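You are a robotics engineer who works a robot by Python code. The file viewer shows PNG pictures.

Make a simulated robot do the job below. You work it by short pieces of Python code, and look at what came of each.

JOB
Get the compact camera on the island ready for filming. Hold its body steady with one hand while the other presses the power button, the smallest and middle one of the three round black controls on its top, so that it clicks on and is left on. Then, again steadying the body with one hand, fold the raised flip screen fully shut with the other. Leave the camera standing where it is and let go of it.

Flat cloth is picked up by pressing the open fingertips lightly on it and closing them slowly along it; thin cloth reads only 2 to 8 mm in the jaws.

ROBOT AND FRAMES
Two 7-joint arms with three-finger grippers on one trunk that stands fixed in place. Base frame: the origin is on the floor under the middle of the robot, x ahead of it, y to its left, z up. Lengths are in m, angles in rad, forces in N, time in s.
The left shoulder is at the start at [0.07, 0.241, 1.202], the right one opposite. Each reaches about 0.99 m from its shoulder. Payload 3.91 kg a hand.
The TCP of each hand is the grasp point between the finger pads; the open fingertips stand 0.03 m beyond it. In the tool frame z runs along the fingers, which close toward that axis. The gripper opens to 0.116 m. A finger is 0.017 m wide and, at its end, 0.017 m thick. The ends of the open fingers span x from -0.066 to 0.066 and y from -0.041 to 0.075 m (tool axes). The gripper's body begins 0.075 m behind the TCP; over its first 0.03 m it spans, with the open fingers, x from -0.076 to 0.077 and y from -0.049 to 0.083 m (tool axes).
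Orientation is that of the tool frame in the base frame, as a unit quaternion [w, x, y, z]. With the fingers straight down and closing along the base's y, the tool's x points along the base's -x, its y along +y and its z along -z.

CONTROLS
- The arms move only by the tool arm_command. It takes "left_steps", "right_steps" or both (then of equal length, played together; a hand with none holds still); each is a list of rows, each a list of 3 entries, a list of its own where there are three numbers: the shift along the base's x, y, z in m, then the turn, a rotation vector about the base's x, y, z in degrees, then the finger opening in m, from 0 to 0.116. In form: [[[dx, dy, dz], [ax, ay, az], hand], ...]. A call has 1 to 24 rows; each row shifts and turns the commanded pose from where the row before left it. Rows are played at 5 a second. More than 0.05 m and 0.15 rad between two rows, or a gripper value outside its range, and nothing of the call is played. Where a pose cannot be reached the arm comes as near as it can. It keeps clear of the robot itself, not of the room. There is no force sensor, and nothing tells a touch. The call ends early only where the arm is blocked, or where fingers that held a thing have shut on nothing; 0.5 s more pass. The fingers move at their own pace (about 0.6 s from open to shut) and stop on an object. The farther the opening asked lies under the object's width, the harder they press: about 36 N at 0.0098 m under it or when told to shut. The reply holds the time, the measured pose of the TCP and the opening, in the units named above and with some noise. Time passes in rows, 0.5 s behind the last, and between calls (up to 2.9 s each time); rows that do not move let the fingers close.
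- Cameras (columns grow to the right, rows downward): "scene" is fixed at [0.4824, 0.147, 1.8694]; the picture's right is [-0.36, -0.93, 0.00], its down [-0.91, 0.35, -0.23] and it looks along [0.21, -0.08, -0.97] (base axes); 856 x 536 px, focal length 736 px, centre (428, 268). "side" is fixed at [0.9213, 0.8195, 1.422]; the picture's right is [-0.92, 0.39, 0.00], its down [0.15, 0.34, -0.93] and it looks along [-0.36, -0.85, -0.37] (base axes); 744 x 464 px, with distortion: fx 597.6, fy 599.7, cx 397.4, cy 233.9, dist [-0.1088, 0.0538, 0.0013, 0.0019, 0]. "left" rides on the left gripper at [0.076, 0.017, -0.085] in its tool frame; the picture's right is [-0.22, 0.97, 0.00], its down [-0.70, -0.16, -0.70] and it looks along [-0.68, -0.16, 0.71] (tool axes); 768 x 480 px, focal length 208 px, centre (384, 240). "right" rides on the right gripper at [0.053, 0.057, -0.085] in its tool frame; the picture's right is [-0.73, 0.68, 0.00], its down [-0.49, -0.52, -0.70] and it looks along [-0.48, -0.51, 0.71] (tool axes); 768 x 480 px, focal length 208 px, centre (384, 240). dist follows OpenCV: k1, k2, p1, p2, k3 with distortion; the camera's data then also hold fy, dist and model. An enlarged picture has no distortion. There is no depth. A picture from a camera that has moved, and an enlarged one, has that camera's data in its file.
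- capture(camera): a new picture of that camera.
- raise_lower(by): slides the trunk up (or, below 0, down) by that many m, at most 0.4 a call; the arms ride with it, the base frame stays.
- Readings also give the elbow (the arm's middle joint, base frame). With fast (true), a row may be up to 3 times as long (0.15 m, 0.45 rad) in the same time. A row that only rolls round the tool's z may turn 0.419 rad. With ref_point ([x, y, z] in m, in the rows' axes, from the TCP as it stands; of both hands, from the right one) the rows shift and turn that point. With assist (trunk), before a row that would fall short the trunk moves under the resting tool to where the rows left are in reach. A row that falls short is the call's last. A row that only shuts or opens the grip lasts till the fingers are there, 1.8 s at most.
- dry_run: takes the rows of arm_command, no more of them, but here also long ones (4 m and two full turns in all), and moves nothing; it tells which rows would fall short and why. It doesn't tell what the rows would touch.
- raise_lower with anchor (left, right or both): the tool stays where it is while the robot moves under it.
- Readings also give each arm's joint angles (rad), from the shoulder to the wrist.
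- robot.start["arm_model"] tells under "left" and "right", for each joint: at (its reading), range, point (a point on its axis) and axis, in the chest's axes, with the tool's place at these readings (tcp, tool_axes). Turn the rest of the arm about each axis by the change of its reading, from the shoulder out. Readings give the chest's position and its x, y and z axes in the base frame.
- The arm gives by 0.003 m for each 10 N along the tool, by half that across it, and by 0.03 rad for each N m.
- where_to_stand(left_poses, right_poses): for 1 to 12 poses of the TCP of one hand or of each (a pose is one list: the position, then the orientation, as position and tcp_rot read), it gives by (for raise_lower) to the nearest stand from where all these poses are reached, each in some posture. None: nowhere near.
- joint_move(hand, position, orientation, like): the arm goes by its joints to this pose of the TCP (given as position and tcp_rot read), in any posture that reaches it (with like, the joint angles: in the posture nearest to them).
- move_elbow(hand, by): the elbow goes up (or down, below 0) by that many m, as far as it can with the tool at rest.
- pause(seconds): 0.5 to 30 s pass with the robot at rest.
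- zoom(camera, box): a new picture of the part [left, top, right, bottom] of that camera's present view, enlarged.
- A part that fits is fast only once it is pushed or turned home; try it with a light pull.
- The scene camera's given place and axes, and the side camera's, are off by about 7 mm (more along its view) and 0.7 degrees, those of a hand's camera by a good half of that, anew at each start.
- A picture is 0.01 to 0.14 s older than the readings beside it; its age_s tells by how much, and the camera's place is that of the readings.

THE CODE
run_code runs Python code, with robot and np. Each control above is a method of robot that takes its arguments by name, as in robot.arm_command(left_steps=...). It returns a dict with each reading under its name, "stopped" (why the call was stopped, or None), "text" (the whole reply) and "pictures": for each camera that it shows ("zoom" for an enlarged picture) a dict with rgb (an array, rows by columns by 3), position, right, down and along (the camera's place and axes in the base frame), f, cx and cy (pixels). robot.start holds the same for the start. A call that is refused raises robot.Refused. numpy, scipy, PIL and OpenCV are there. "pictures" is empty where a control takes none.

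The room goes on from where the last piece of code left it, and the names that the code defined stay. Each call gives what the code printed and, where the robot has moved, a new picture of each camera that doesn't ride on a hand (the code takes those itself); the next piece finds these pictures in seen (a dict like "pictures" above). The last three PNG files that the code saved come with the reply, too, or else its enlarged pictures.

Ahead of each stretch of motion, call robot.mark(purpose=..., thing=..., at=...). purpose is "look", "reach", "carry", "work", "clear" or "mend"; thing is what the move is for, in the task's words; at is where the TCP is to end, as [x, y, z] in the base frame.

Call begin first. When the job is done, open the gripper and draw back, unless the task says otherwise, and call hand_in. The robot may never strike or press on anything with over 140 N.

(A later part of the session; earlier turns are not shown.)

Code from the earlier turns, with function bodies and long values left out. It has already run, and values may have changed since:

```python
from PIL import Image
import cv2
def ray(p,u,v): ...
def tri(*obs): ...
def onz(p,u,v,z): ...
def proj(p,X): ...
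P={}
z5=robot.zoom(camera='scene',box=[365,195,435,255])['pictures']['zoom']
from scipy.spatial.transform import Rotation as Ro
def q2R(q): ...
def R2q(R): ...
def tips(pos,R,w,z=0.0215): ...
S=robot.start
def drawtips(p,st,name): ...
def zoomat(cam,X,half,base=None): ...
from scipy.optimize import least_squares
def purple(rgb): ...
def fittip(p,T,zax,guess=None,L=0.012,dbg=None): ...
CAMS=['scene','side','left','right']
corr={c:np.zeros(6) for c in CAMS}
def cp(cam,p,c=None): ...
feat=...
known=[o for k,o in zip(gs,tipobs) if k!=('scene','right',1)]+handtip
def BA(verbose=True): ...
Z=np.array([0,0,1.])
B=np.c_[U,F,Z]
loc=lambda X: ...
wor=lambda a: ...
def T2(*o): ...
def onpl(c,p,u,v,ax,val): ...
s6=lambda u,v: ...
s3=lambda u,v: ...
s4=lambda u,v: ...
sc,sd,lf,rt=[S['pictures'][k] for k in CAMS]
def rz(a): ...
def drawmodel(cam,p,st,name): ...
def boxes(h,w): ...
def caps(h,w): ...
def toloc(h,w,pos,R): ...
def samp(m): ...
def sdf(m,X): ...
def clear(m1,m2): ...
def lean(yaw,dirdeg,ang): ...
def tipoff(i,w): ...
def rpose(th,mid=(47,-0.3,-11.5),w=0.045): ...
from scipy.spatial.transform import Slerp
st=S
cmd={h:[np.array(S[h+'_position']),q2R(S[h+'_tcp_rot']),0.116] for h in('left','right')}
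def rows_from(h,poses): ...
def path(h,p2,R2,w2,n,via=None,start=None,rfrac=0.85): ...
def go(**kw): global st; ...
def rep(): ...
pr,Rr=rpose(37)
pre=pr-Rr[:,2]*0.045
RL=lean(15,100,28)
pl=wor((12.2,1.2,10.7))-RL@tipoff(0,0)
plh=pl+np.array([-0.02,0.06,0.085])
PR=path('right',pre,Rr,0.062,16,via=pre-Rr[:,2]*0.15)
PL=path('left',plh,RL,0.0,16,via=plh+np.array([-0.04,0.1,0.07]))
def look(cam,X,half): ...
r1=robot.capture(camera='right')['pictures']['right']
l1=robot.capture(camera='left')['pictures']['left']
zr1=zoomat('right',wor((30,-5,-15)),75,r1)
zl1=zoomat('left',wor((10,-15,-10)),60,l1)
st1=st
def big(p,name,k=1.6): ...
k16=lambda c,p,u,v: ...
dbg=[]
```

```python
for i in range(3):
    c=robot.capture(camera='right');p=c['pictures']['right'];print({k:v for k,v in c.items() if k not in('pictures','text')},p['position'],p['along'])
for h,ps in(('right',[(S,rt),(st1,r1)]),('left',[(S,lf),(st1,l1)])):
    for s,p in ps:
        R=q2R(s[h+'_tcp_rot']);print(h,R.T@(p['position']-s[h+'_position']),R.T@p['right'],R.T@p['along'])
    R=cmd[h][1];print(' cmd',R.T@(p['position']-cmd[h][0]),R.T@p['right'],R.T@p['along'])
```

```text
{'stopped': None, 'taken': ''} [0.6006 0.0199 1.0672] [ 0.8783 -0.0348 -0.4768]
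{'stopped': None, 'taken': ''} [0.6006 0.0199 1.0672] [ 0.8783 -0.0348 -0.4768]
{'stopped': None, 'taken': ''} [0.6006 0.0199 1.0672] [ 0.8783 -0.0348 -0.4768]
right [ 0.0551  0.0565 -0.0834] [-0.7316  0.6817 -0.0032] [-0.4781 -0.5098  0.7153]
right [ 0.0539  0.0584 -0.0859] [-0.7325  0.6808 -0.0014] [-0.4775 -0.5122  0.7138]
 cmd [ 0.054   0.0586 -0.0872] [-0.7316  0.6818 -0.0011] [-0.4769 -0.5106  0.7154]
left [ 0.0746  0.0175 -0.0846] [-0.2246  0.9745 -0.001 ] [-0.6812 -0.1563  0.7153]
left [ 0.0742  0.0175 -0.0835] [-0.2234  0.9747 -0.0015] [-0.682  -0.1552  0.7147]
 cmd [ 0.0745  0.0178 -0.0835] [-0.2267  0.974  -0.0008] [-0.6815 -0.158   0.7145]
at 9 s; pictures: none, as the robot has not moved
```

```python
nui={}
key=lambda c,p:(c,)+tuple(np.round(p['position'],4))
def cp(cam,p,c=None):
    if c is None: c=corr[cam]+nui.get(key(cam,p),0)
    Bm=np.c_[p['right'],p['down'],p['along']]
    B2=Bm@Ro.from_rotvec(c[3:]).as_matrix()
    q=dict(p);q['position']=p['position']+Bm@c[:3];q['right'],q['down'],q['along']=B2.T
    return q
states=[S,st1]
def BA(verbose=True):
    names=list(feat)
    keys=sorted({key(o[0],o[1]) for o in known+sum(feat.values(),[]) if o[0] in('left','right')})
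    tcps=np.array([s[h+'_position'] for s in states for h in('left','right')])
    alltips=np.array([tips(s[h+'_position'],q2R(s[h+'_tcp_rot']),s[h+'_width']) for s in states for h in('left','right')])
    ki=[np.linalg.norm(alltips-o[3],axis=2).min(1).argmin() for o in known]
    X0=[tri(*[(cp(c,p),u,v) for c,p,u,v in feat[n]])[0] for n in names]
    n1=24+6*len(keys);n2=n1+3*len(tcps)
    x0=np.r_[np.concatenate([corr[c] for c in CAMS]),np.zeros(n2-24),np.ravel(X0)]
    def res(x):
        C={c:x[6*i:6*i+6] for i,c in enumerate(CAMS)};N=dict(zip(keys,x[24:n1].reshape(-1,6)));D=x[n1:n2].reshape(-1,3);X=x[n2:].reshape(-1,3);r=[]
        for c in CAMS:
            s=1 if c in('scene','side') else 0.55
            r+=list(C[c]/(s*np.array([0.005,0.005,0.008,0.009,0.009,0.009])))
        for k in keys: r+=list(N[k]/np.array([.001]*3+[.0015]*3))
        r+=list(D.ravel()/0.0005)
        for (c,p,uv,T),j in zip(known,ki):
            q=cp(c,p,C[c]+N.get(key(c,p),0));dep=(T-q['position'])@q['along']
            r+=list((proj(q,T+D[j])-uv)/q['f']*dep/0.0003)
        for n,Xi in zip(names,X):
            for c,p,u,v in feat[n]:
                q=cp(c,p,C[c]+N.get(key(c,p),0));dep=(Xi-q['position'])@q['along']
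                r+=list((proj(q,Xi)-[u,v])/q['f']*dep/0.0003)
        return np.array(r)
    s=least_squares(res,x0,x_scale=0.001)
    for i,c in enumerate(CAMS): corr[c]=s.x[6*i:6*i+6];print(c,corr[c])
    for k,v in zip(keys,s.x[24:n1].reshape(-1,6)): nui[k]=v
    print('tcp offsets',(s.x[n1:n2].reshape(-1,3)@B*1000).round(1))
    for i,n in enumerate(names): P[n]=s.x[n2+3*i:n2+3+3*i]
    print('cost',s.cost,len(s.fun),abs(s.fun).max())
BA()
C0=(P['FL']+P['FR']+P['RR']+P['RL'])/4
U=(P['FR']+P['RR']-P['FL']-P['RL']);U[2]=0;U/=np.linalg.norm(U);F=np.cross(Z,U);B=np.c_[U,F,Z];print(C0,U)
for k in feat: print(k,loc(P[k]).round(1))
kr=lambda u,v:k16('right',zr1,u,v);kl=lambda u,v:k16('left',zl1,u,v)
print('screws',T2(kr(559,396),('scene',z5,540,308)),T2(kr(523,493),('scene',z5,579,204)),T2(kr(367,354),('scene',z5,581,288)))
print('seam',T2(kr(590,365),('scene',z5,521,342)),T2(kr(383,209),('scene',z5,523,433)))
print('rail bot',T2(kr(521,186),s4(920,863),s3(449,145)))
print('black BR',T2(kr(486,181),s4(946,872),s3(444,112)))
print('scr R',T2(kl(597,70),s4(772,1050),kr(1178,46)), 'glass',T2(kl(602,120),s4(753,1010),kr(1150,85)))
for uv in[(363,397),(497,524),(515,524),(365,378),(440,445)]: print('grip',uv,onpl(*kr(*uv),0,50.5))
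print('bottom',onpl(*kr(368,270),0,51))
rep()
```

```text
scene [ 0.0013 -0.0016 -0.0123 -0.0024  0.0135 -0.0036]
side [-0.0015  0.0001  0.0011  0.0033 -0.0004  0.0003]
left [ 0.0002 -0.0013 -0.0038 -0.0028 -0.005  -0.0011]
right [-0.0021 -0.0002  0.0048 -0.0018  0.0031 -0.0021]
tcp offsets [[-0.   0.5  0.1]
 [ 0.2 -0.2 -0.4]
 [-0.1  0.2  0.2]
 [ 0.1 -0.5  0.2]]
cost 27.59348252224984 196 1.926256072367348
[0.769  0.0914 0.9757] [-0.6647 -0.7471  0.    ]
dial [-35.7  -1.9   5.2]
power [12.2  1.2  2.1]
shutter [36.3  1.2  2.1]
FL [-49.6  13.5   0.3]
FR [49.4 13.5 -0.3]
RR [ 49.5 -13.5  -0.3]
RL [-49.3 -13.5   0.4]
b1 [ 44.1 -20.3 -21.1]
b2 [ 44.  -20.2 -33.3]
b3 [ 43.8 -20.1 -45.2]
screws (array([52.5, -8. , -8.3]), array([0.1, 0.1])) (array([52.2,  9.1, -9.4]), array([0., 0.])) (array([ 52.4,   9. , -53.3]), array([0.2, 0.2]))
seam (array([ 52.1, -14.5,  -5.1]), array([0., 0.])) (array([ 51.9, -14.3, -56.6]), array([0., 0.]))
rail bot (array([ 32.9, -21.7, -46.7]), array([0. , 0.2, 0.1]))
black BR (array([ 35.6, -20.3, -52.3]), array([0.1, 0.1, 0.1]))
scr R (array([ 35.6, -67.1,  36.7]), array([0.2, 0.3, 0.1])) glass (array([ 32. , -63.4,  35. ]), array([0.1, 0.1, 0. ]))
grip (363, 397) [ 50.5  17.8 -54.4]
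grip (497, 524) [ 50.5  18.4 -14.2]
grip (515, 524) [ 50.5  15.9 -10.5]
grip (365, 378) [ 50.5  14.4 -54.8]
grip (440, 445) [ 50.5  14.2 -31.8]
bottom [ 51.   -3.3 -58.8]
t 4.3 stopped None chest [0.0053, -0.0007, 1.2013]
left [0.7419, 0.1437, 1.0952] err loc mm [ 0.3 -0.2  0.1] rot err [ 0.09  0.05 -0.17] w 0.008 elbow [0.3532, 0.221, 1.4406]
   tips [array([-20.8, -56.4,  94.6]), array([ -2.8, -48.5, 103.9]), array([-20.7, -36.4, 103. ])]
right [0.702, 0.0178, 1.0091] err loc mm [ 0.6 -0.5  1. ] rot err [-0.05 -0.05  0.13] w 0.0615 elbow [0.3947, -0.3994, 1.2806]
   tips [array([ 71.1, -35.3,  28. ]), array([118. ,  -1.1,  -7.4]), array([70.8, 32.7, 28. ])]
at 9 s; pictures: none, as the robot has not moved
```

```python
aU=np.degrees(np.arctan2(U[1],U[0]))%360
Rr=Ro.from_rotvec(-U*np.radians(2.5)).as_matrix()@lean(aU-210,aU,37)
pr=wor((46.8,0.3,-13.1))-Rr@(tipoff(0,.045)+tipoff(2,.045))/2
print([loc(pr+Rr@tipoff(i,.045)).round(1) for i in range(3)],[loc(pr+Rr@tipoff(i,.062)).round(1) for i in range(3)])
robot.mark(purpose='reach',thing='compact camera body',at=[float(v) for v in pr])
go(right=path('right',pr,Rr,0.062,7))
print('at closing',[loc(np.array(st['right_position'])+q2R(st['right_tcp_rot'])@tipoff(i,.045)).round(1) for i in range(3)])
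def quad(X,name='q.png',hs=(40,45,60,60)):
    zs={c:zoomat(c,X+(np.array([0,0.012,0]) if c=='scene' else 0),h) for c,h in zip(CAMS,hs)}
    im=[cv2.resize(zs[c]['rgb'],(768,480),interpolation=cv2.INTER_CUBIC) for c in CAMS]
    Image.fromarray(np.vstack([np.hstack(im[:2]),np.hstack(im[2:])])).save(name);return zs
zs2=quad(wor((25,-5,-10)));st2=st
```

```text
[array([ 46.8, -26.5, -11.9]), array([ 83.9,  -0.9, -41.1]), array([ 46.8,  27.1, -14.3])] [array([ 43.4, -33.8,  -9.1]), array([ 90.7,  -1.1, -46.2]), array([ 43.4,  34.6, -12. ])]
t 10.8 stopped None chest [0.0057, -0.0004, 1.2013]
left [0.7421, 0.1439, 1.0949] err loc mm [ 0.  -0.2 -0.2] rot err [ 0.02 -0.04 -0.2 ] w 0.008 elbow [0.3548, 0.2196, 1.4427]
   tips [array([-21. , -56.4,  94.4]), array([ -3.1, -48.5, 103.6]), array([-21. , -36.4, 102.7])]
right [0.7207, 0.0363, 0.9713] err loc mm [ 1.2 -0.1  0.8] rot err [ 0.31 -0.16  0.23] w 0.0615 elbow [0.413, -0.3754, 1.2548]
   tips [array([ 44.8, -33.8,  -8.6]), array([ 91.8,  -1. , -45.1]), array([ 44.6,  34.2, -11.2])]
at closing [array([ 48.1, -26.7, -11.3]), array([ 85.2,  -0.8, -40.2]), array([ 47.9,  26.9, -13.4])]
at 11 s; pictures: scene, side, q.png
```

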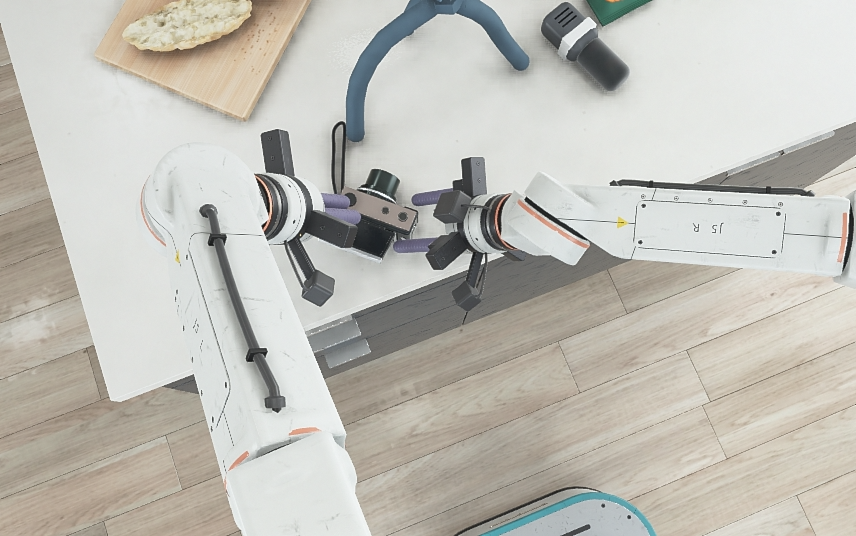

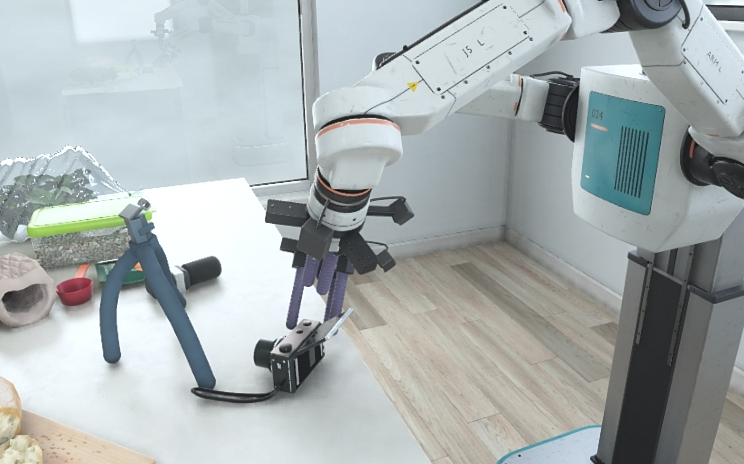

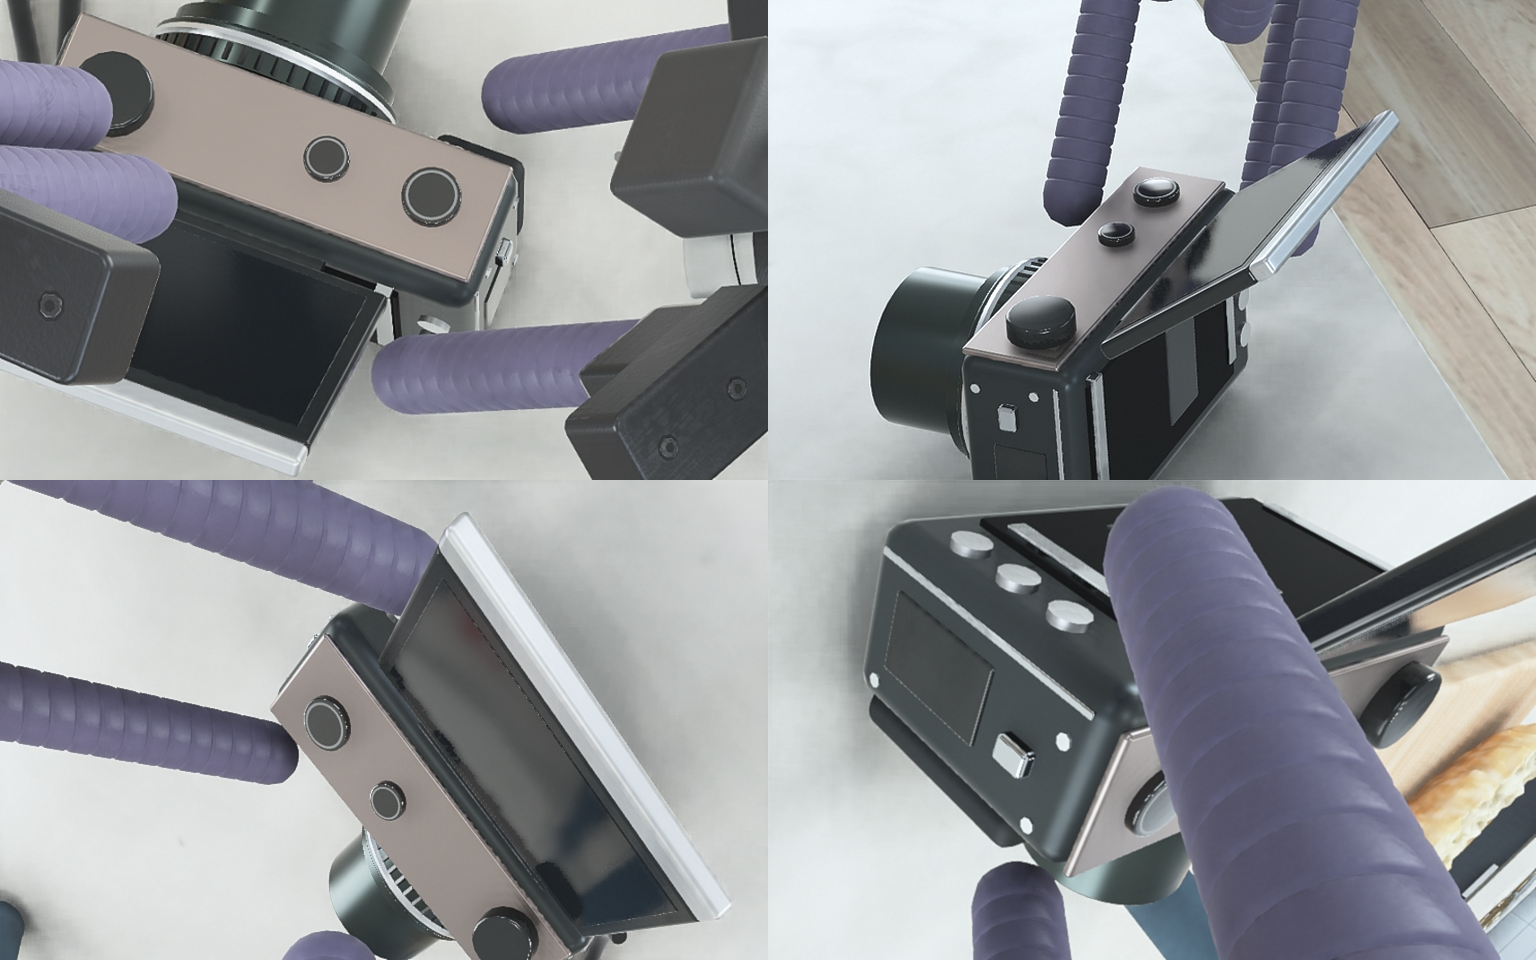

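```python
def tipvis(h,i,cams,zs,L=0.004):
    R=q2R(st[h+'_tcp_rot']);T=tips(st[h+'_position'],R,st[h+'_width'])[i];o=[]
    for c in cams:
        x,n=fittip(zs[c],T,R[:,2],proj(cp(c,zs[c]),T),L=L);o.append((c,zs[c],x[0],x[1]))
        print(' ',h,i,c,n,x[2].round(1),'at read z:',onpl(*o[-1],2,loc(T)[2]),'read',loc(T).round(1))
    if len(o)>1: print(' tri',T2(*o))
tipvis('right',2,['scene','side'],zs2);tipvis('right',0,['scene'],zs2)
```

```text
right 2 scene 137 7.8 at read z: [ 44.2  33.1 -11.2] read [ 44.6  34.2 -11.2]
  right 2 side 57 6.5 at read z: [ 45.   34.8 -11.2] read [ 44.6  34.2 -11.2]
 tri (array([ 44. ,  33.6, -10.6]), array([0.6, 0.6]))
  right 0 scene 140 8.0 at read z: [ 44.7 -35.1  -8.6] read [ 44.8 -33.8  -8.6]
at 11 s; pictures: none, as the robot has not moved
```

```python
pr=pr+B@np.array([-0.7,0.4,-0.2])/1000
robot.mark(purpose='reach',thing='compact camera body',at=[float(v) for v in pr])
go(right=[(pr,Rr,w) for w in(0.056,0.051,0.047,0.0435,0.040,0.0365,0.0365)])
zs3=quad(wor((25,-5,-10)));st3=st
tipvis('right',2,['scene'],zs3);tipvis('right',0,['scene'],zs3)
```

```text
t 13.0 stopped None chest [0.0053, -0.0008, 1.2013]
left [0.742, 0.1435, 1.095] err loc mm [ 0.4 -0.  -0.1] rot err [ 0.02 -0.04 -0.2 ] w 0.0084 elbow [0.3544, 0.2212, 1.4407]
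   tips [array([-20.7, -56.4,  94.4]), array([ -2.5, -48.4, 103.7]), array([-20.7, -36.1, 102.8])]
right [0.7204, 0.0381, 0.9713] err loc mm [ 0.7 -2.   1. ] rot err [ 0.15  0.5  -0.07] w 0.0473 elbow [0.4119, -0.3772, 1.2501]
   tips [array([ 46.3, -29. , -10.5]), array([ 84.6,  -2.4, -41. ]), array([ 46.3,  26.6, -12.8])]
  right 2 scene 126 7.0 at read z: [ 46.1  28.3 -12.8] read [ 46.3  26.6 -12.8]
  right 0 scene 140 8.0 at read z: [ 47.1 -28.1 -10.5] read [ 46.3 -29.  -10.5]
at 13 s; pictures: scene, side, q.png
```

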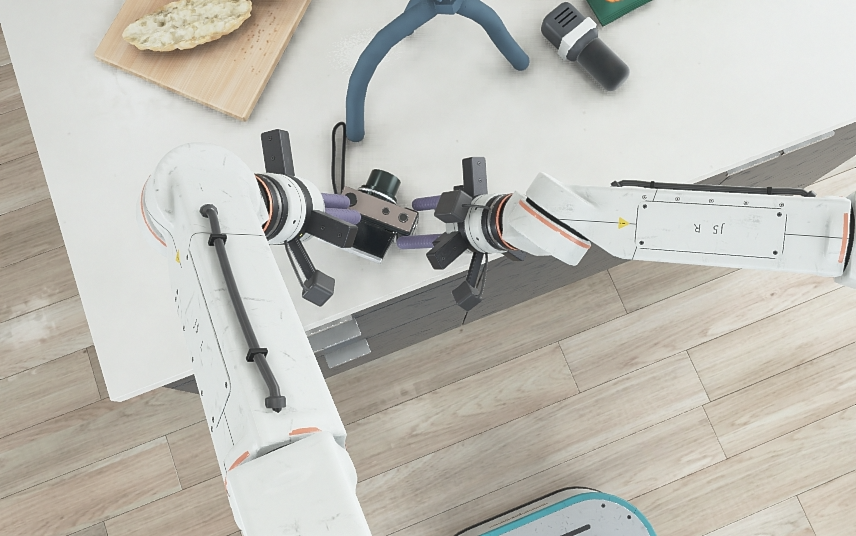

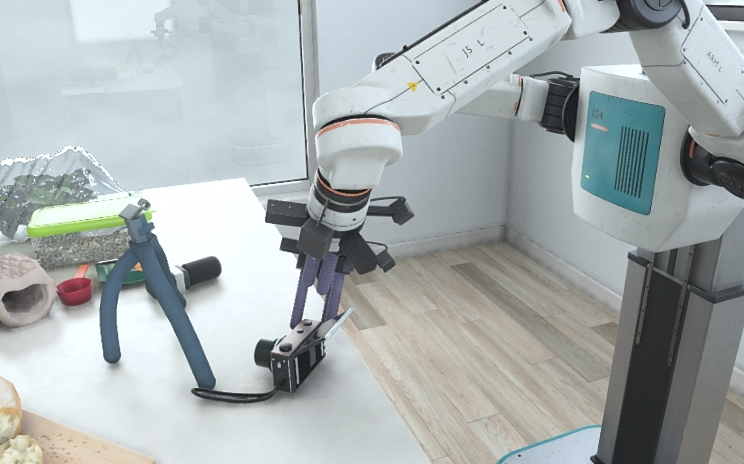

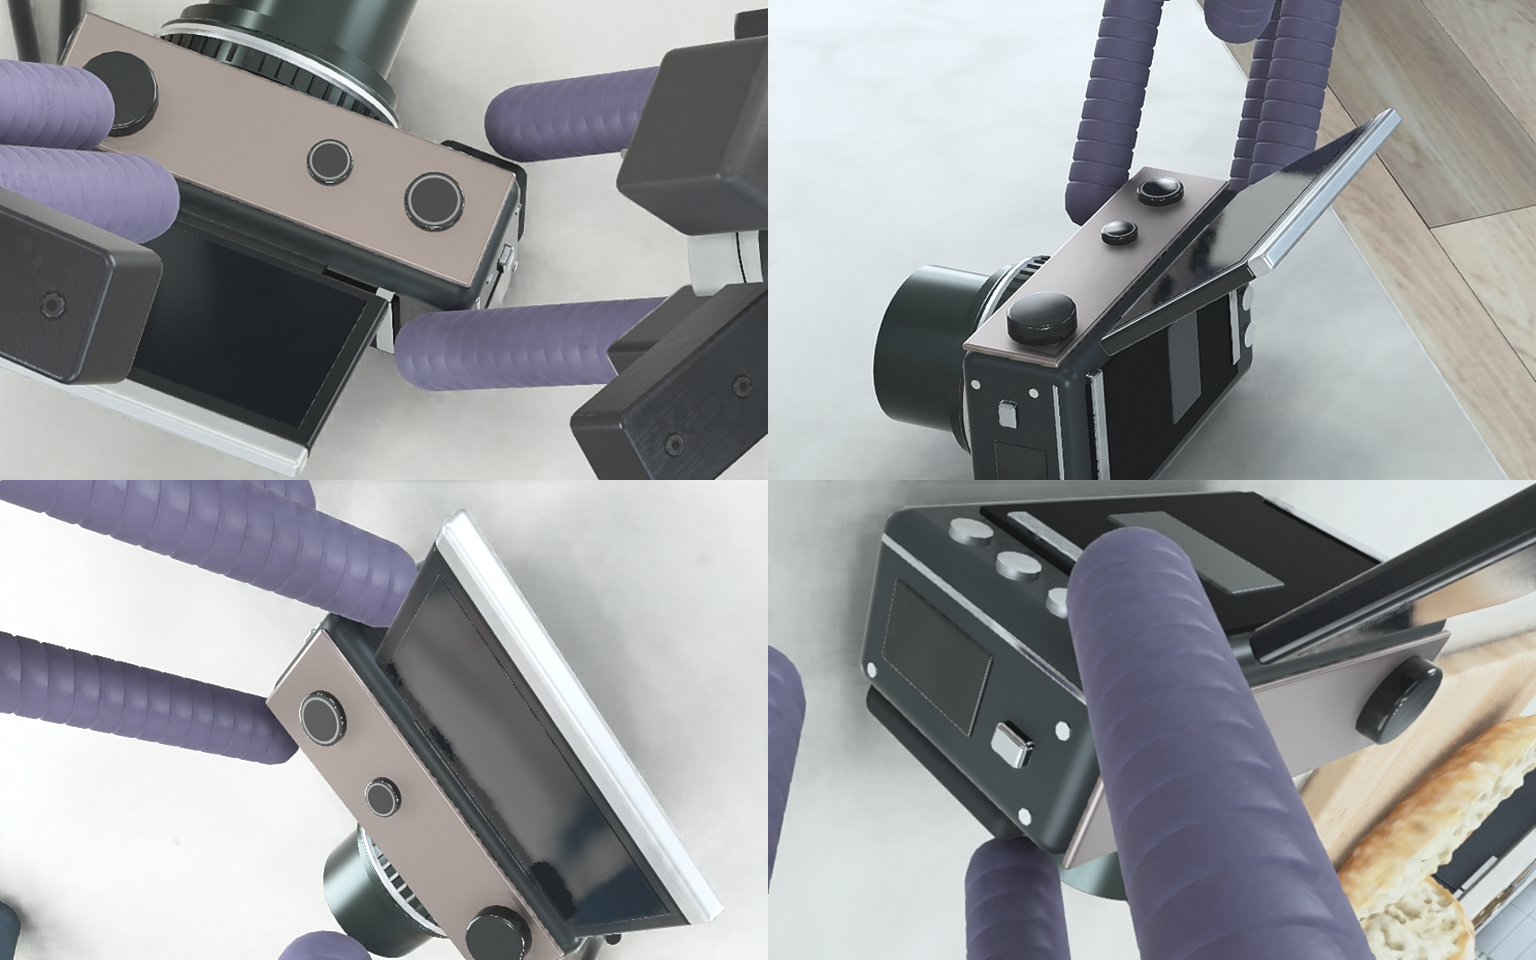

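```python
def qo(zs,c,u,v):
    u-=768*(c in('side','right'));v-=480*(c in('left','right'));H,W=zs[c]['rgb'].shape[:2]
    return (c,zs[c],(u+.5)*W/768-.5,(v+.5)*H/480-.5)
print('power before',T2(qo(zs2,'scene',326,157),qo(zs2,'side',1115,231)))
pw=T2(qo(zs3,'scene',329.5,160.5),qo(zs3,'side',1119,229));print('power',pw)
print('FL',T2(qo(zs3,'scene',86,12),qo(zs3,'side',964,346)),'FR',T2(qo(zs3,'scene',516,173),qo(zs3,'side',1145,167)),'RR',T2(qo(zs3,'scene',470,286),qo(zs3,'side',1228,181)))
print('scr tip R',T2(qo(zs3,'scene',298,476),qo(zs3,'side',1401,120)))
pw=pw[0]
WL=0.008
tgt=wor((pw[0],pw[1],pw[2]+8.5+7))-RL@tipoff(0,WL)
PL=path('left',tgt,RL,0.0,10,via=tgt+np.array([0,0,0.05]))
mr=toloc('right',0.047,pr,Rr)
print([(loc(p+R@tipoff(0,WL)).round(),clear(toloc('left',WL,p,R),mr)[0]) for p,R,w in PL])
d=np.array([0,-0.814,0.581]);n=np.array([0,0.581,0.814])
scr=([(np.array([-4,-49,21.5]),np.c_[[1,0,0],d,n],np.array([41,30,3.]))],[])
print([clear(toloc('left',WL,p,R),scr)[0] for p,R,w in PL],clear(toloc('left',WL,tgt-[0,0,0.012],RL),scr))
robot.mark(purpose='reach',thing='power button',at=[float(v) for v in tgt])
go(left=PL)
zs4=quad(wor((15,0,5)),hs=(35,30,50,50));st4=st
```

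```text
power before (array([11.9,  1.3,  2. ]), array([0.1, 0.1]))
power (array([12.9,  0.7,  2.2]), array([0., 0.]))
FL (array([-48.5,  13.9,   0.1]), array([0.2, 0.2])) FR (array([51. , 12.7, -1.2]), array([0.4, 0.4])) RR (array([ 50.6, -14.1,  -0.8]), array([0., 0.]))
scr tip R (array([ 36.4, -73.8,  36.8]), array([0.2, 0.2]))
[(array([-19., -53.,  93.]), np.float64(72.3)), (array([-14., -45.,  89.]), np.float64(64.5)), (array([ -8., -34.,  82.]), np.float64(55.2)), (array([ -1., -23.,  73.]), np.float64(48.1)), (array([  4., -14.,  62.]), np.float64(45.5)), (array([ 9., -6., 50.]), np.float64(45.2)), (array([11., -2., 38.]), np.float64(38.6)), (array([13.,  0., 28.]), np.float64(31.1)), (array([13.,  1., 20.]), np.float64(26.6)), (array([13.,  1., 18.]), np.float64(25.0))]
[np.float64(46.4), np.float64(45.9), np.float64(46.2), np.float64(45.2), np.float64(42.0), np.float64(36.5), np.float64(29.4), np.float64(22.8), np.float64(18.8), np.float64(17.6)] (np.float64(13.0), array([10., -4., 16.]))
t 15.6 stopped None chest [0.0055, -0.0009, 1.2011]
left [0.7627, 0.0797, 1.0194] err loc mm [0.4 1.  1.2] rot err [ 0.09  0.05 -0.17] w 0.0084 elbow [0.3866, 0.1879, 1.39]
   tips [array([13.1,  1.5, 18.8]), array([31.4,  9.5, 28.1]), array([13.2, 21.8, 27.2])]
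right [0.7203, 0.038, 0.9713] err loc mm [ 0.9 -2.   1. ] rot err [-0.01  0.48 -0.02] w 0.0473 elbow [0.4148, -0.3797, 1.2498]
   tips [array([ 46.5, -29.1, -10.5]), array([ 84.7,  -2.5, -41. ]), array([ 46.5,  26.6, -12.9])]
at 16 s; pictures: scene, side, q.png
```

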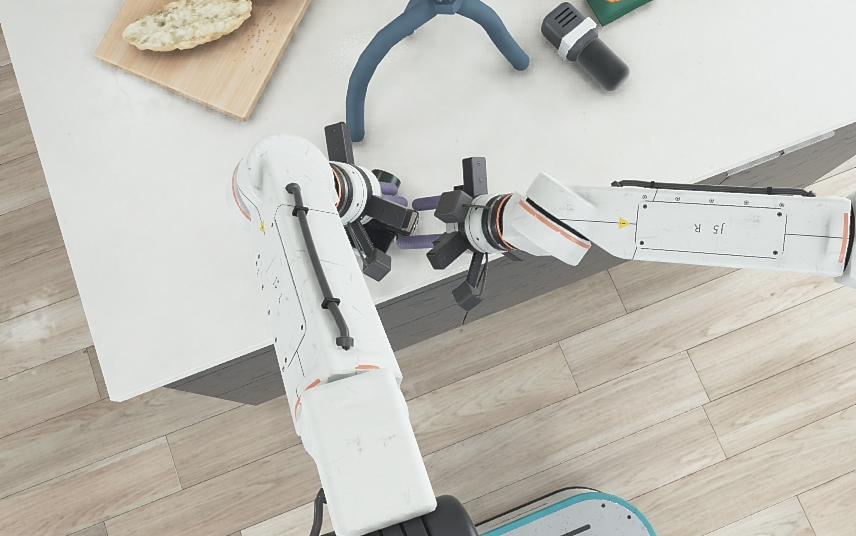

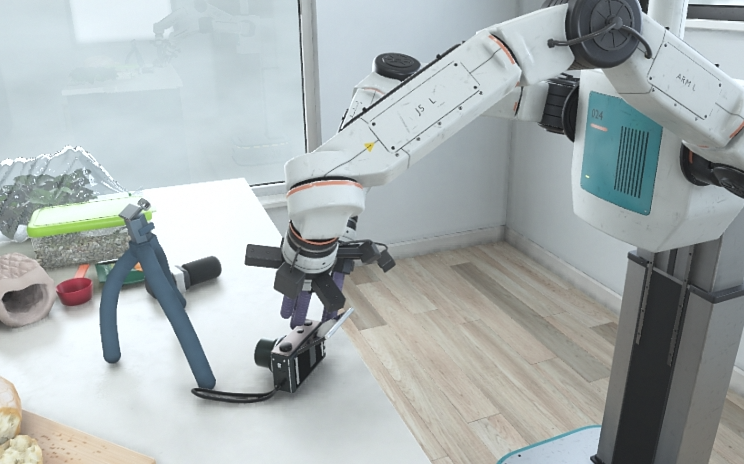

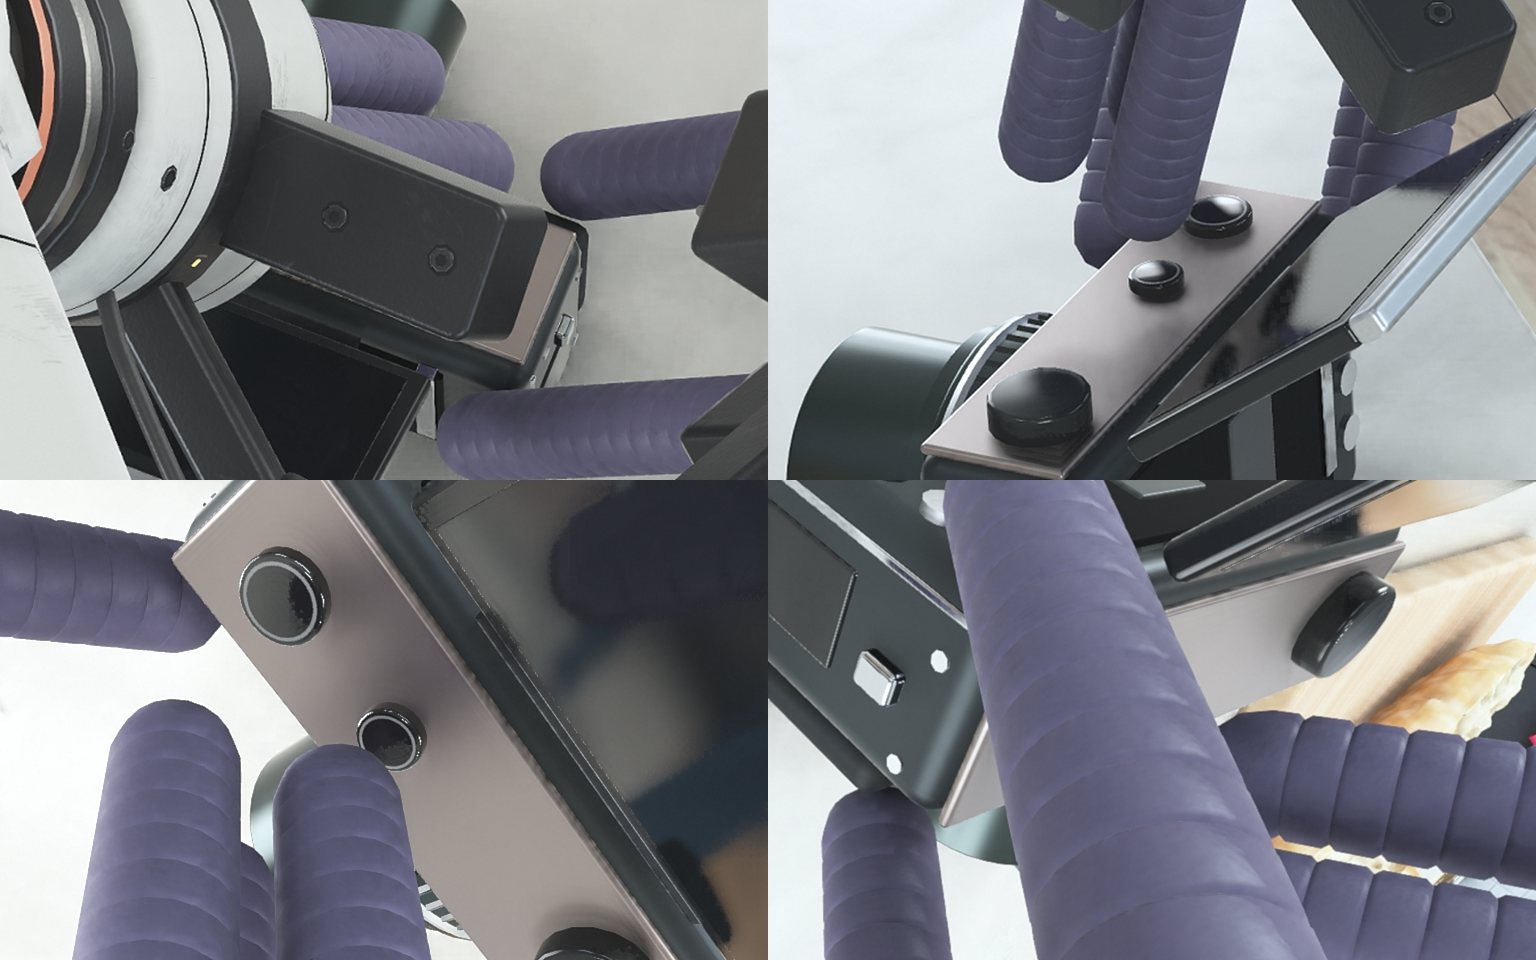

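```python
def fixpose(c,p,obs):
    k=key(c,p)
    def res(x):
        q=cp(c,p,corr[c]+x);r=list(x/np.array([.001]*3+[.0015]*3))
        for X,uv in obs: r+=list((proj(q,X)-uv)/q['f']*((X-q['position'])@q['along'])/0.0002)
        return r
    nui[k]=least_squares(res,np.zeros(6),x_scale=.001).x;print('nui',nui[k])
fixpose('left',zs4['left'],[(wor(pw),qo(zs4,'left',388,740)[2:]),(wor((37.2,0.4,1.9)),qo(zs4,'left',279,601)[2:])])
tipvis('left',0,['side','left'],zs4)
print(T2(qo(zs4,'side',1148,197),qo(zs4,'left',340,808)))
```

```text
nui [ 0.0012 -0.0005 -0.0005  0.0002  0.0004  0.0002]
  left 0 side 148 10.2 at read z: [17.   4.5 18.8] read [13.1  1.5 18.8]
  left 0 left 209 7.9 at read z: [13.2  1.1 18.8] read [13.1  1.5 18.8]
 tri (array([13.4,  1.5, 20.2]), array([1.3, 1.3]))
(array([12.8,  1. , 18.1]), array([0.1, 0.1]))
at 16 s; pictures: none, as the robot has not moved
```

```python
p0=cmd['left'][0].copy()
robot.mark(purpose='work',thing='power button',at=[float(v) for v in p0-Z*0.012])
go(left=[(p0-Z*d/1000,RL,0.0) for d in(2,4.5,7,8.7,10,11.1,12)])
zs5=quad(wor((15,0,5)),hs=(35,30,50,50));st5=st
```

```text
t 17.3 stopped None chest [0.0051, -0.0009, 1.2012]
left [0.7631, 0.0807, 1.0094] err loc mm [-0.7  0.6  3.2] rot err [ 0.14  0.11 -0.03] w 0.0084 elbow [0.3884, 0.1871, 1.3894]
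   tips [array([12.1,  1.2,  8.8]), array([30.3,  9.2, 18.1]), array([12.1, 21.5, 17.3])]
right [0.7201, 0.038, 0.9712] err loc mm [ 1.  -2.1  0.9] rot err [-0.01  0.48 -0.02] w 0.0473 elbow [0.4148, -0.3797, 1.2498]
   tips [array([ 46.6, -29.2, -10.6]), array([ 84.9,  -2.7, -41.1]), array([ 46.6,  26.4, -13. ])]
at 18 s; pictures: scene, side, q.png
```

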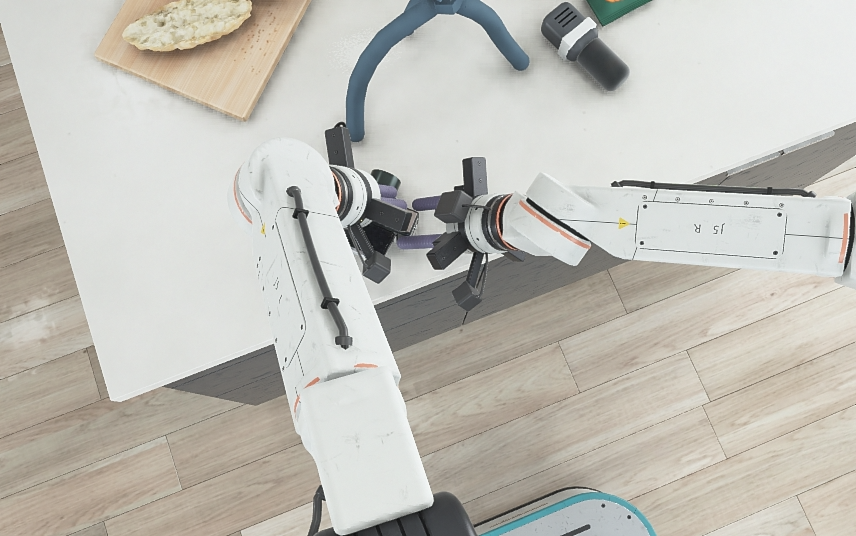

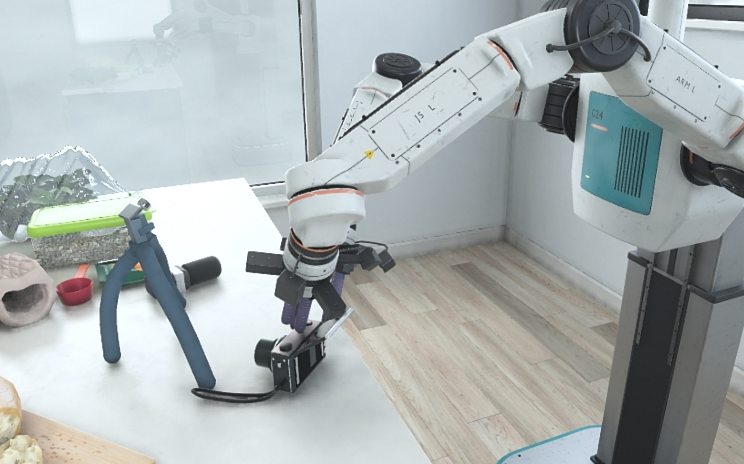

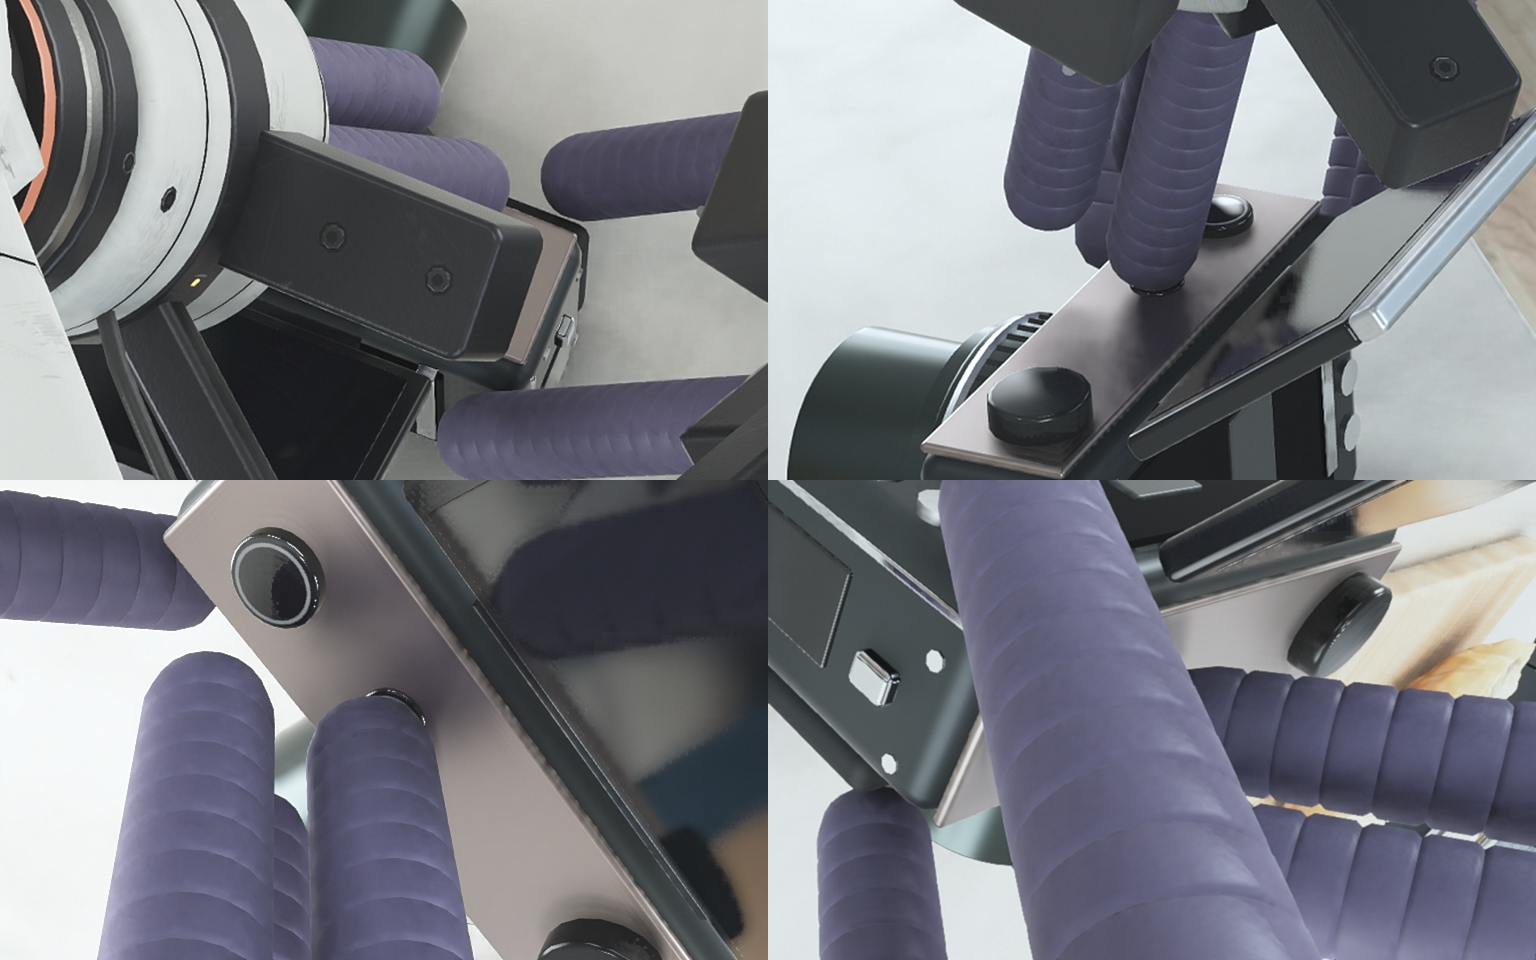

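```python
def crop(c,p,X,mm=14,N=500):
    q=cp(c,p);u,v=proj(q,X);s=mm/1000*q['f']/((X-q['position'])@q['along'])
    M=np.array([[N/2/s,0,N/2-u*N/2/s],[0,N/2/s,N/2-v*N/2/s]])
    im=cv2.warpAffine(p['rgb'],M,(N,N),flags=cv2.INTER_CUBIC)
    return (255*(im/255.)**0.65).astype(np.uint8)
X=wor(pw)
a5=zoomat('side',X,15);b5=zoomat('left',X,25)
Image.fromarray(np.vstack([np.hstack([crop('side',zs4['side'],X),crop('side',zs5['side'],X),crop('side',a5,X)]),np.hstack([crop('left',zs4['left'],X),crop('left',zs5['left'],X),crop('left',b5,X)])])).save('c.png')
Image.fromarray(np.vstack([robot.capture(camera=c)['pictures'][c]['rgb'] for c in('left','right')])).save('a.png')
```

```text
at 20 s; pictures: c.png, a.png
```

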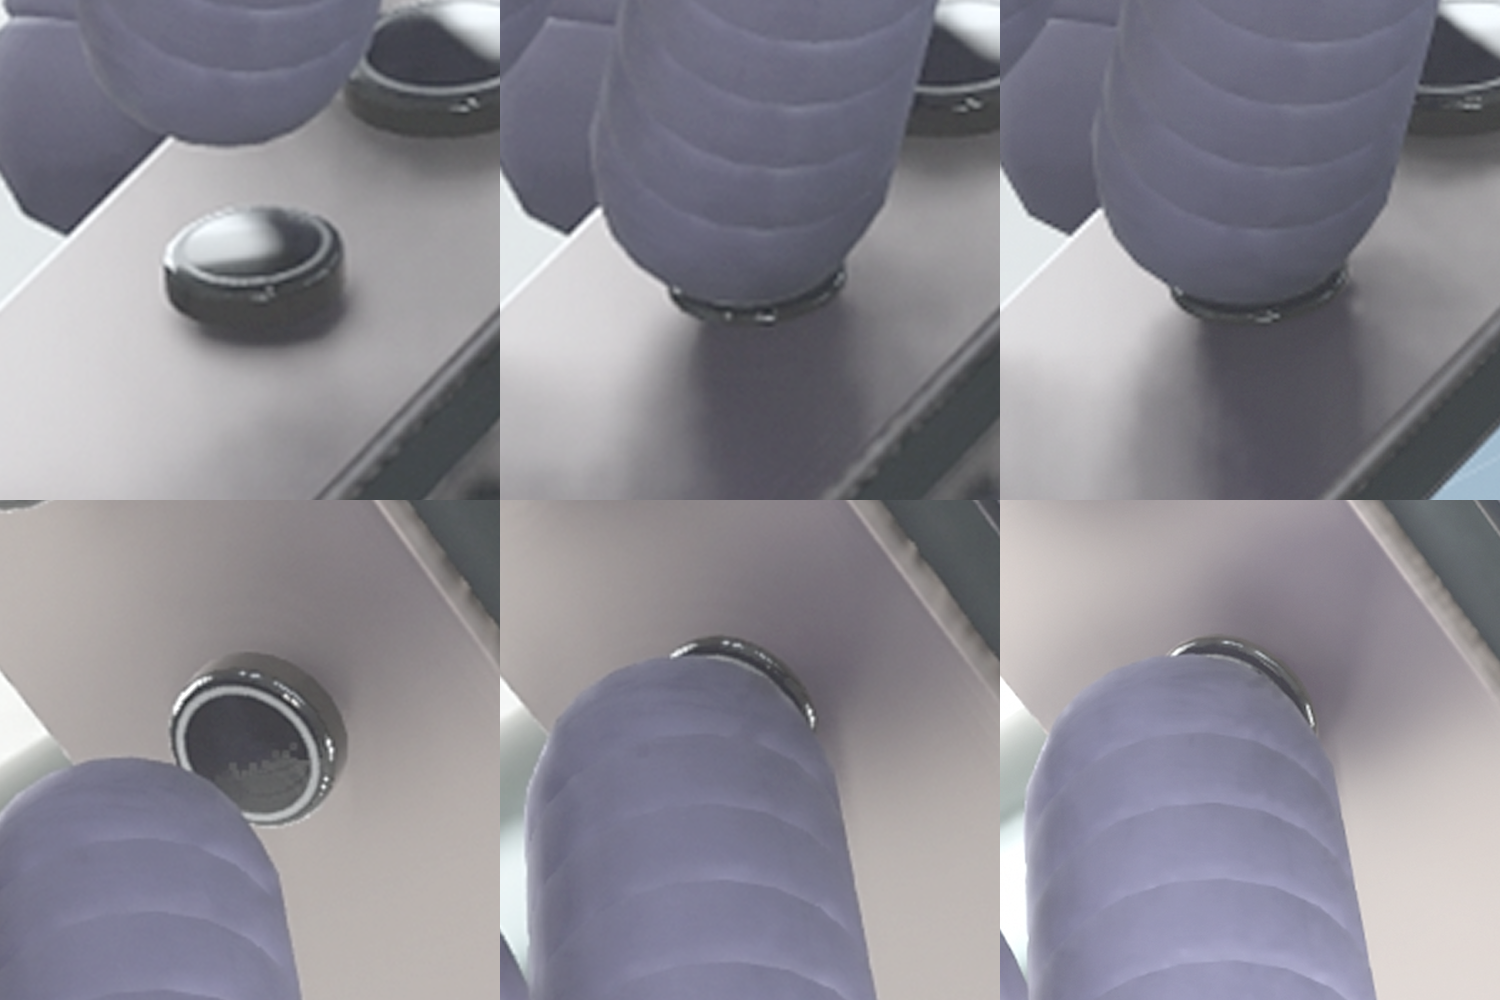

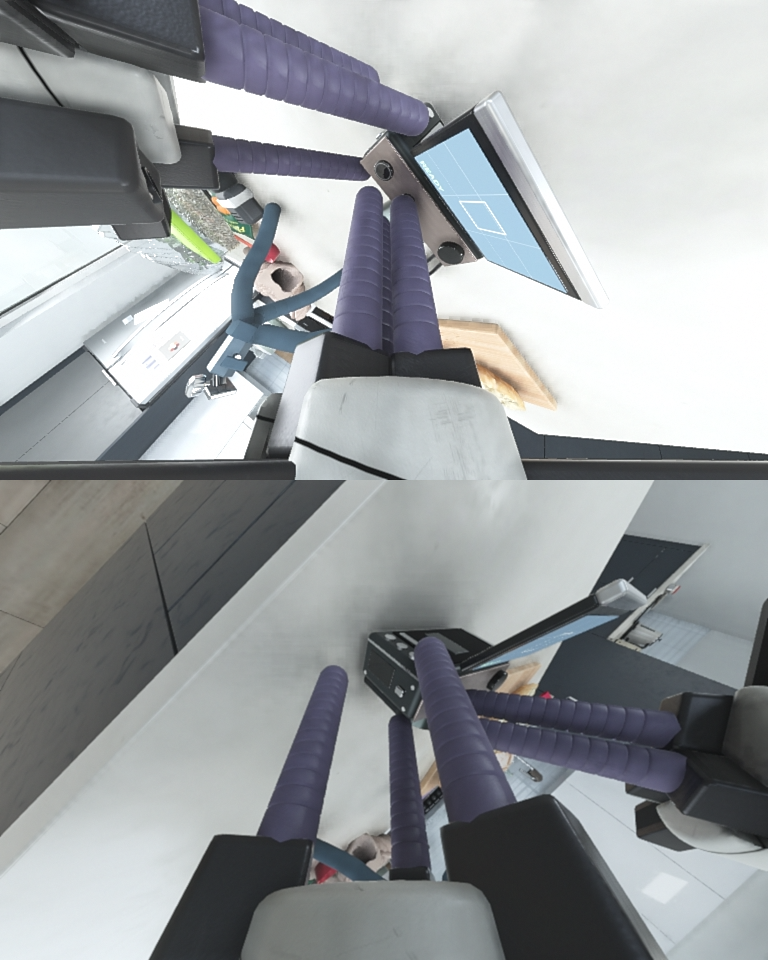

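```python
H=np.array([0,-23.6,2.0]);AOFF=3.0
offs=[(RL@(tipoff(i,WL)))@B*1000 for i in range(3)]
def dn(phi):
    a=np.radians(phi);return np.array([0,-np.sin(a),-np.cos(a)]),np.array([0,-np.cos(a),np.sin(a)])
def foldpose(phi,gap=0,u=2.0):
    d,n=dn(phi);s0=np.interp(phi,[0,30,65,125],[47,54,54,53])
    m=min((o-offs[0])@n for o in offs)
    t0=H+[u,0,0]+s0*d+(AOFF+8.3+gap-m)*n
    return wor(t0-offs[0])
body=([(np.array([0,-2,-30.]),np.eye(3),np.array([52,17,30.])),(np.array([-35.7,-2,2.5]),np.eye(3),np.array([9,9,3.]))],[])
for phi in range(125,-1,-25):
    p=foldpose(phi);m=toloc('left',WL,p,RL);d,n=dn(phi)
    scr=([(H+[-4,0,0]+32*d+0.7*n,np.c_[[1,0,0],d,n],np.array([41,29,2.3]))],[])
    print(phi,[c[0].round(1) for c in m[1][:3]],clear(m,mr)[0],clear(m,body)[0],clear(m,scr))
s0p=foldpose(125,gap=5)
up=cmd['left'][0]+Z*0.009
PL=[(cmd['left'][0]+Z*0.003,RL,0.0),(up,RL,0.0)]
via=up+Z*0.04
for t in (0.12,0.28,0.46,0.64,0.8,0.93,1): PL.append(((1-t)**2*up+2*t*(1-t)*via+t*t*s0p,RL,0.0))
d,n=dn(125);scr=([(H+[-4,0,0]+32*d+0.7*n,np.c_[[1,0,0],d,n],np.array([41,29,2.3]))],[])
cl=[clear(toloc('left',WL,p,R),scr)[0] for p,R,w in PL];print(cl)
print(robot.dry_run(left_steps=rows_from('left',PL+[(foldpose(a),RL,0.0) for a in np.linspace(125,0,10)]))['text'])
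assert min(cl)>3
robot.mark(purpose='reach',thing='flip screen',at=[float(v) for v in s0p])
go(left=PL)
zs6=quad(wor((0,-30,5)),hs=(55,55,100,100));st6=st
```

```text
125 [array([  2. , -60.5,  41.7]), array([ 19.9, -52.6,  50.9]), array([  2. , -40.5,  50. ])] 47.2 45.9 (np.float64(-0.2), array([  2., -61.,  42.]))
100 [array([  2. , -74.2,  22.4]), array([ 19.9, -66.3,  31.6]), array([  2. , -54.3,  30.7])] 44.5 38.3 (np.float64(-0.2), array([  2., -74.,  22.]))
75 [array([  2. , -78.5,  -1. ]), array([ 19.9, -70.6,   8.2]), array([  2. , -58.5,   7.3])] 37.5 31.7 (np.float64(-0.2), array([  2., -79.,  -1.]))
50 [array([  2. , -76.4, -19.1]), array([ 19.9, -68.5,  -9.9]), array([  2. , -56.4, -10.8])] 31.9 28.9 (np.float64(-0.2), array([  2., -56., -11.]))
25 [array([  2. , -69.4, -34.9]), array([ 19.9, -61.5, -25.7]), array([  2. , -49.4, -26.6])] 28.3 21.9 (np.float64(-0.2), array([  2., -49., -27.]))
0 [array([  2. , -54.9, -45. ]), array([ 19.9, -47. , -35.8]), array([  2. , -34.9, -36.7])] 23.0 7.4 (np.float64(-0.2), array([  2., -35., -37.]))
[np.float64(15.6), np.float64(17.9), np.float64(21.3), np.float64(25.4), np.float64(27.4), np.float64(24.6), np.float64(18.2), np.float64(10.2), np.float64(4.8)]
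every row is in reach
t 24.4 stopped None chest [0.0051, -0.0007, 1.2012]
left [0.7248, 0.1275, 1.0485] err loc mm [ 0.7 -0.8  2.2] rot err [ 0.07  0.03 -0.06] w 0.0084 elbow [0.3543, 0.2094, 1.4364]
   tips [array([  2.6, -58.5,  47.9]), array([ 20.9, -50.5,  57.2]), array([  2.6, -38.3,  56.3])]
right [0.72, 0.0381, 0.9712] err loc mm [ 1.  -2.3  0.9] rot err [0.15 0.41 0.17] w 0.0473 elbow [0.4148, -0.3797, 1.2498]
   tips [array([ 46.7, -29.4, -10.7]), array([ 84.9,  -2.7, -41.1]), array([ 46.5,  26.2, -13. ])]
at 25 s; pictures: scene, side, q.png
```

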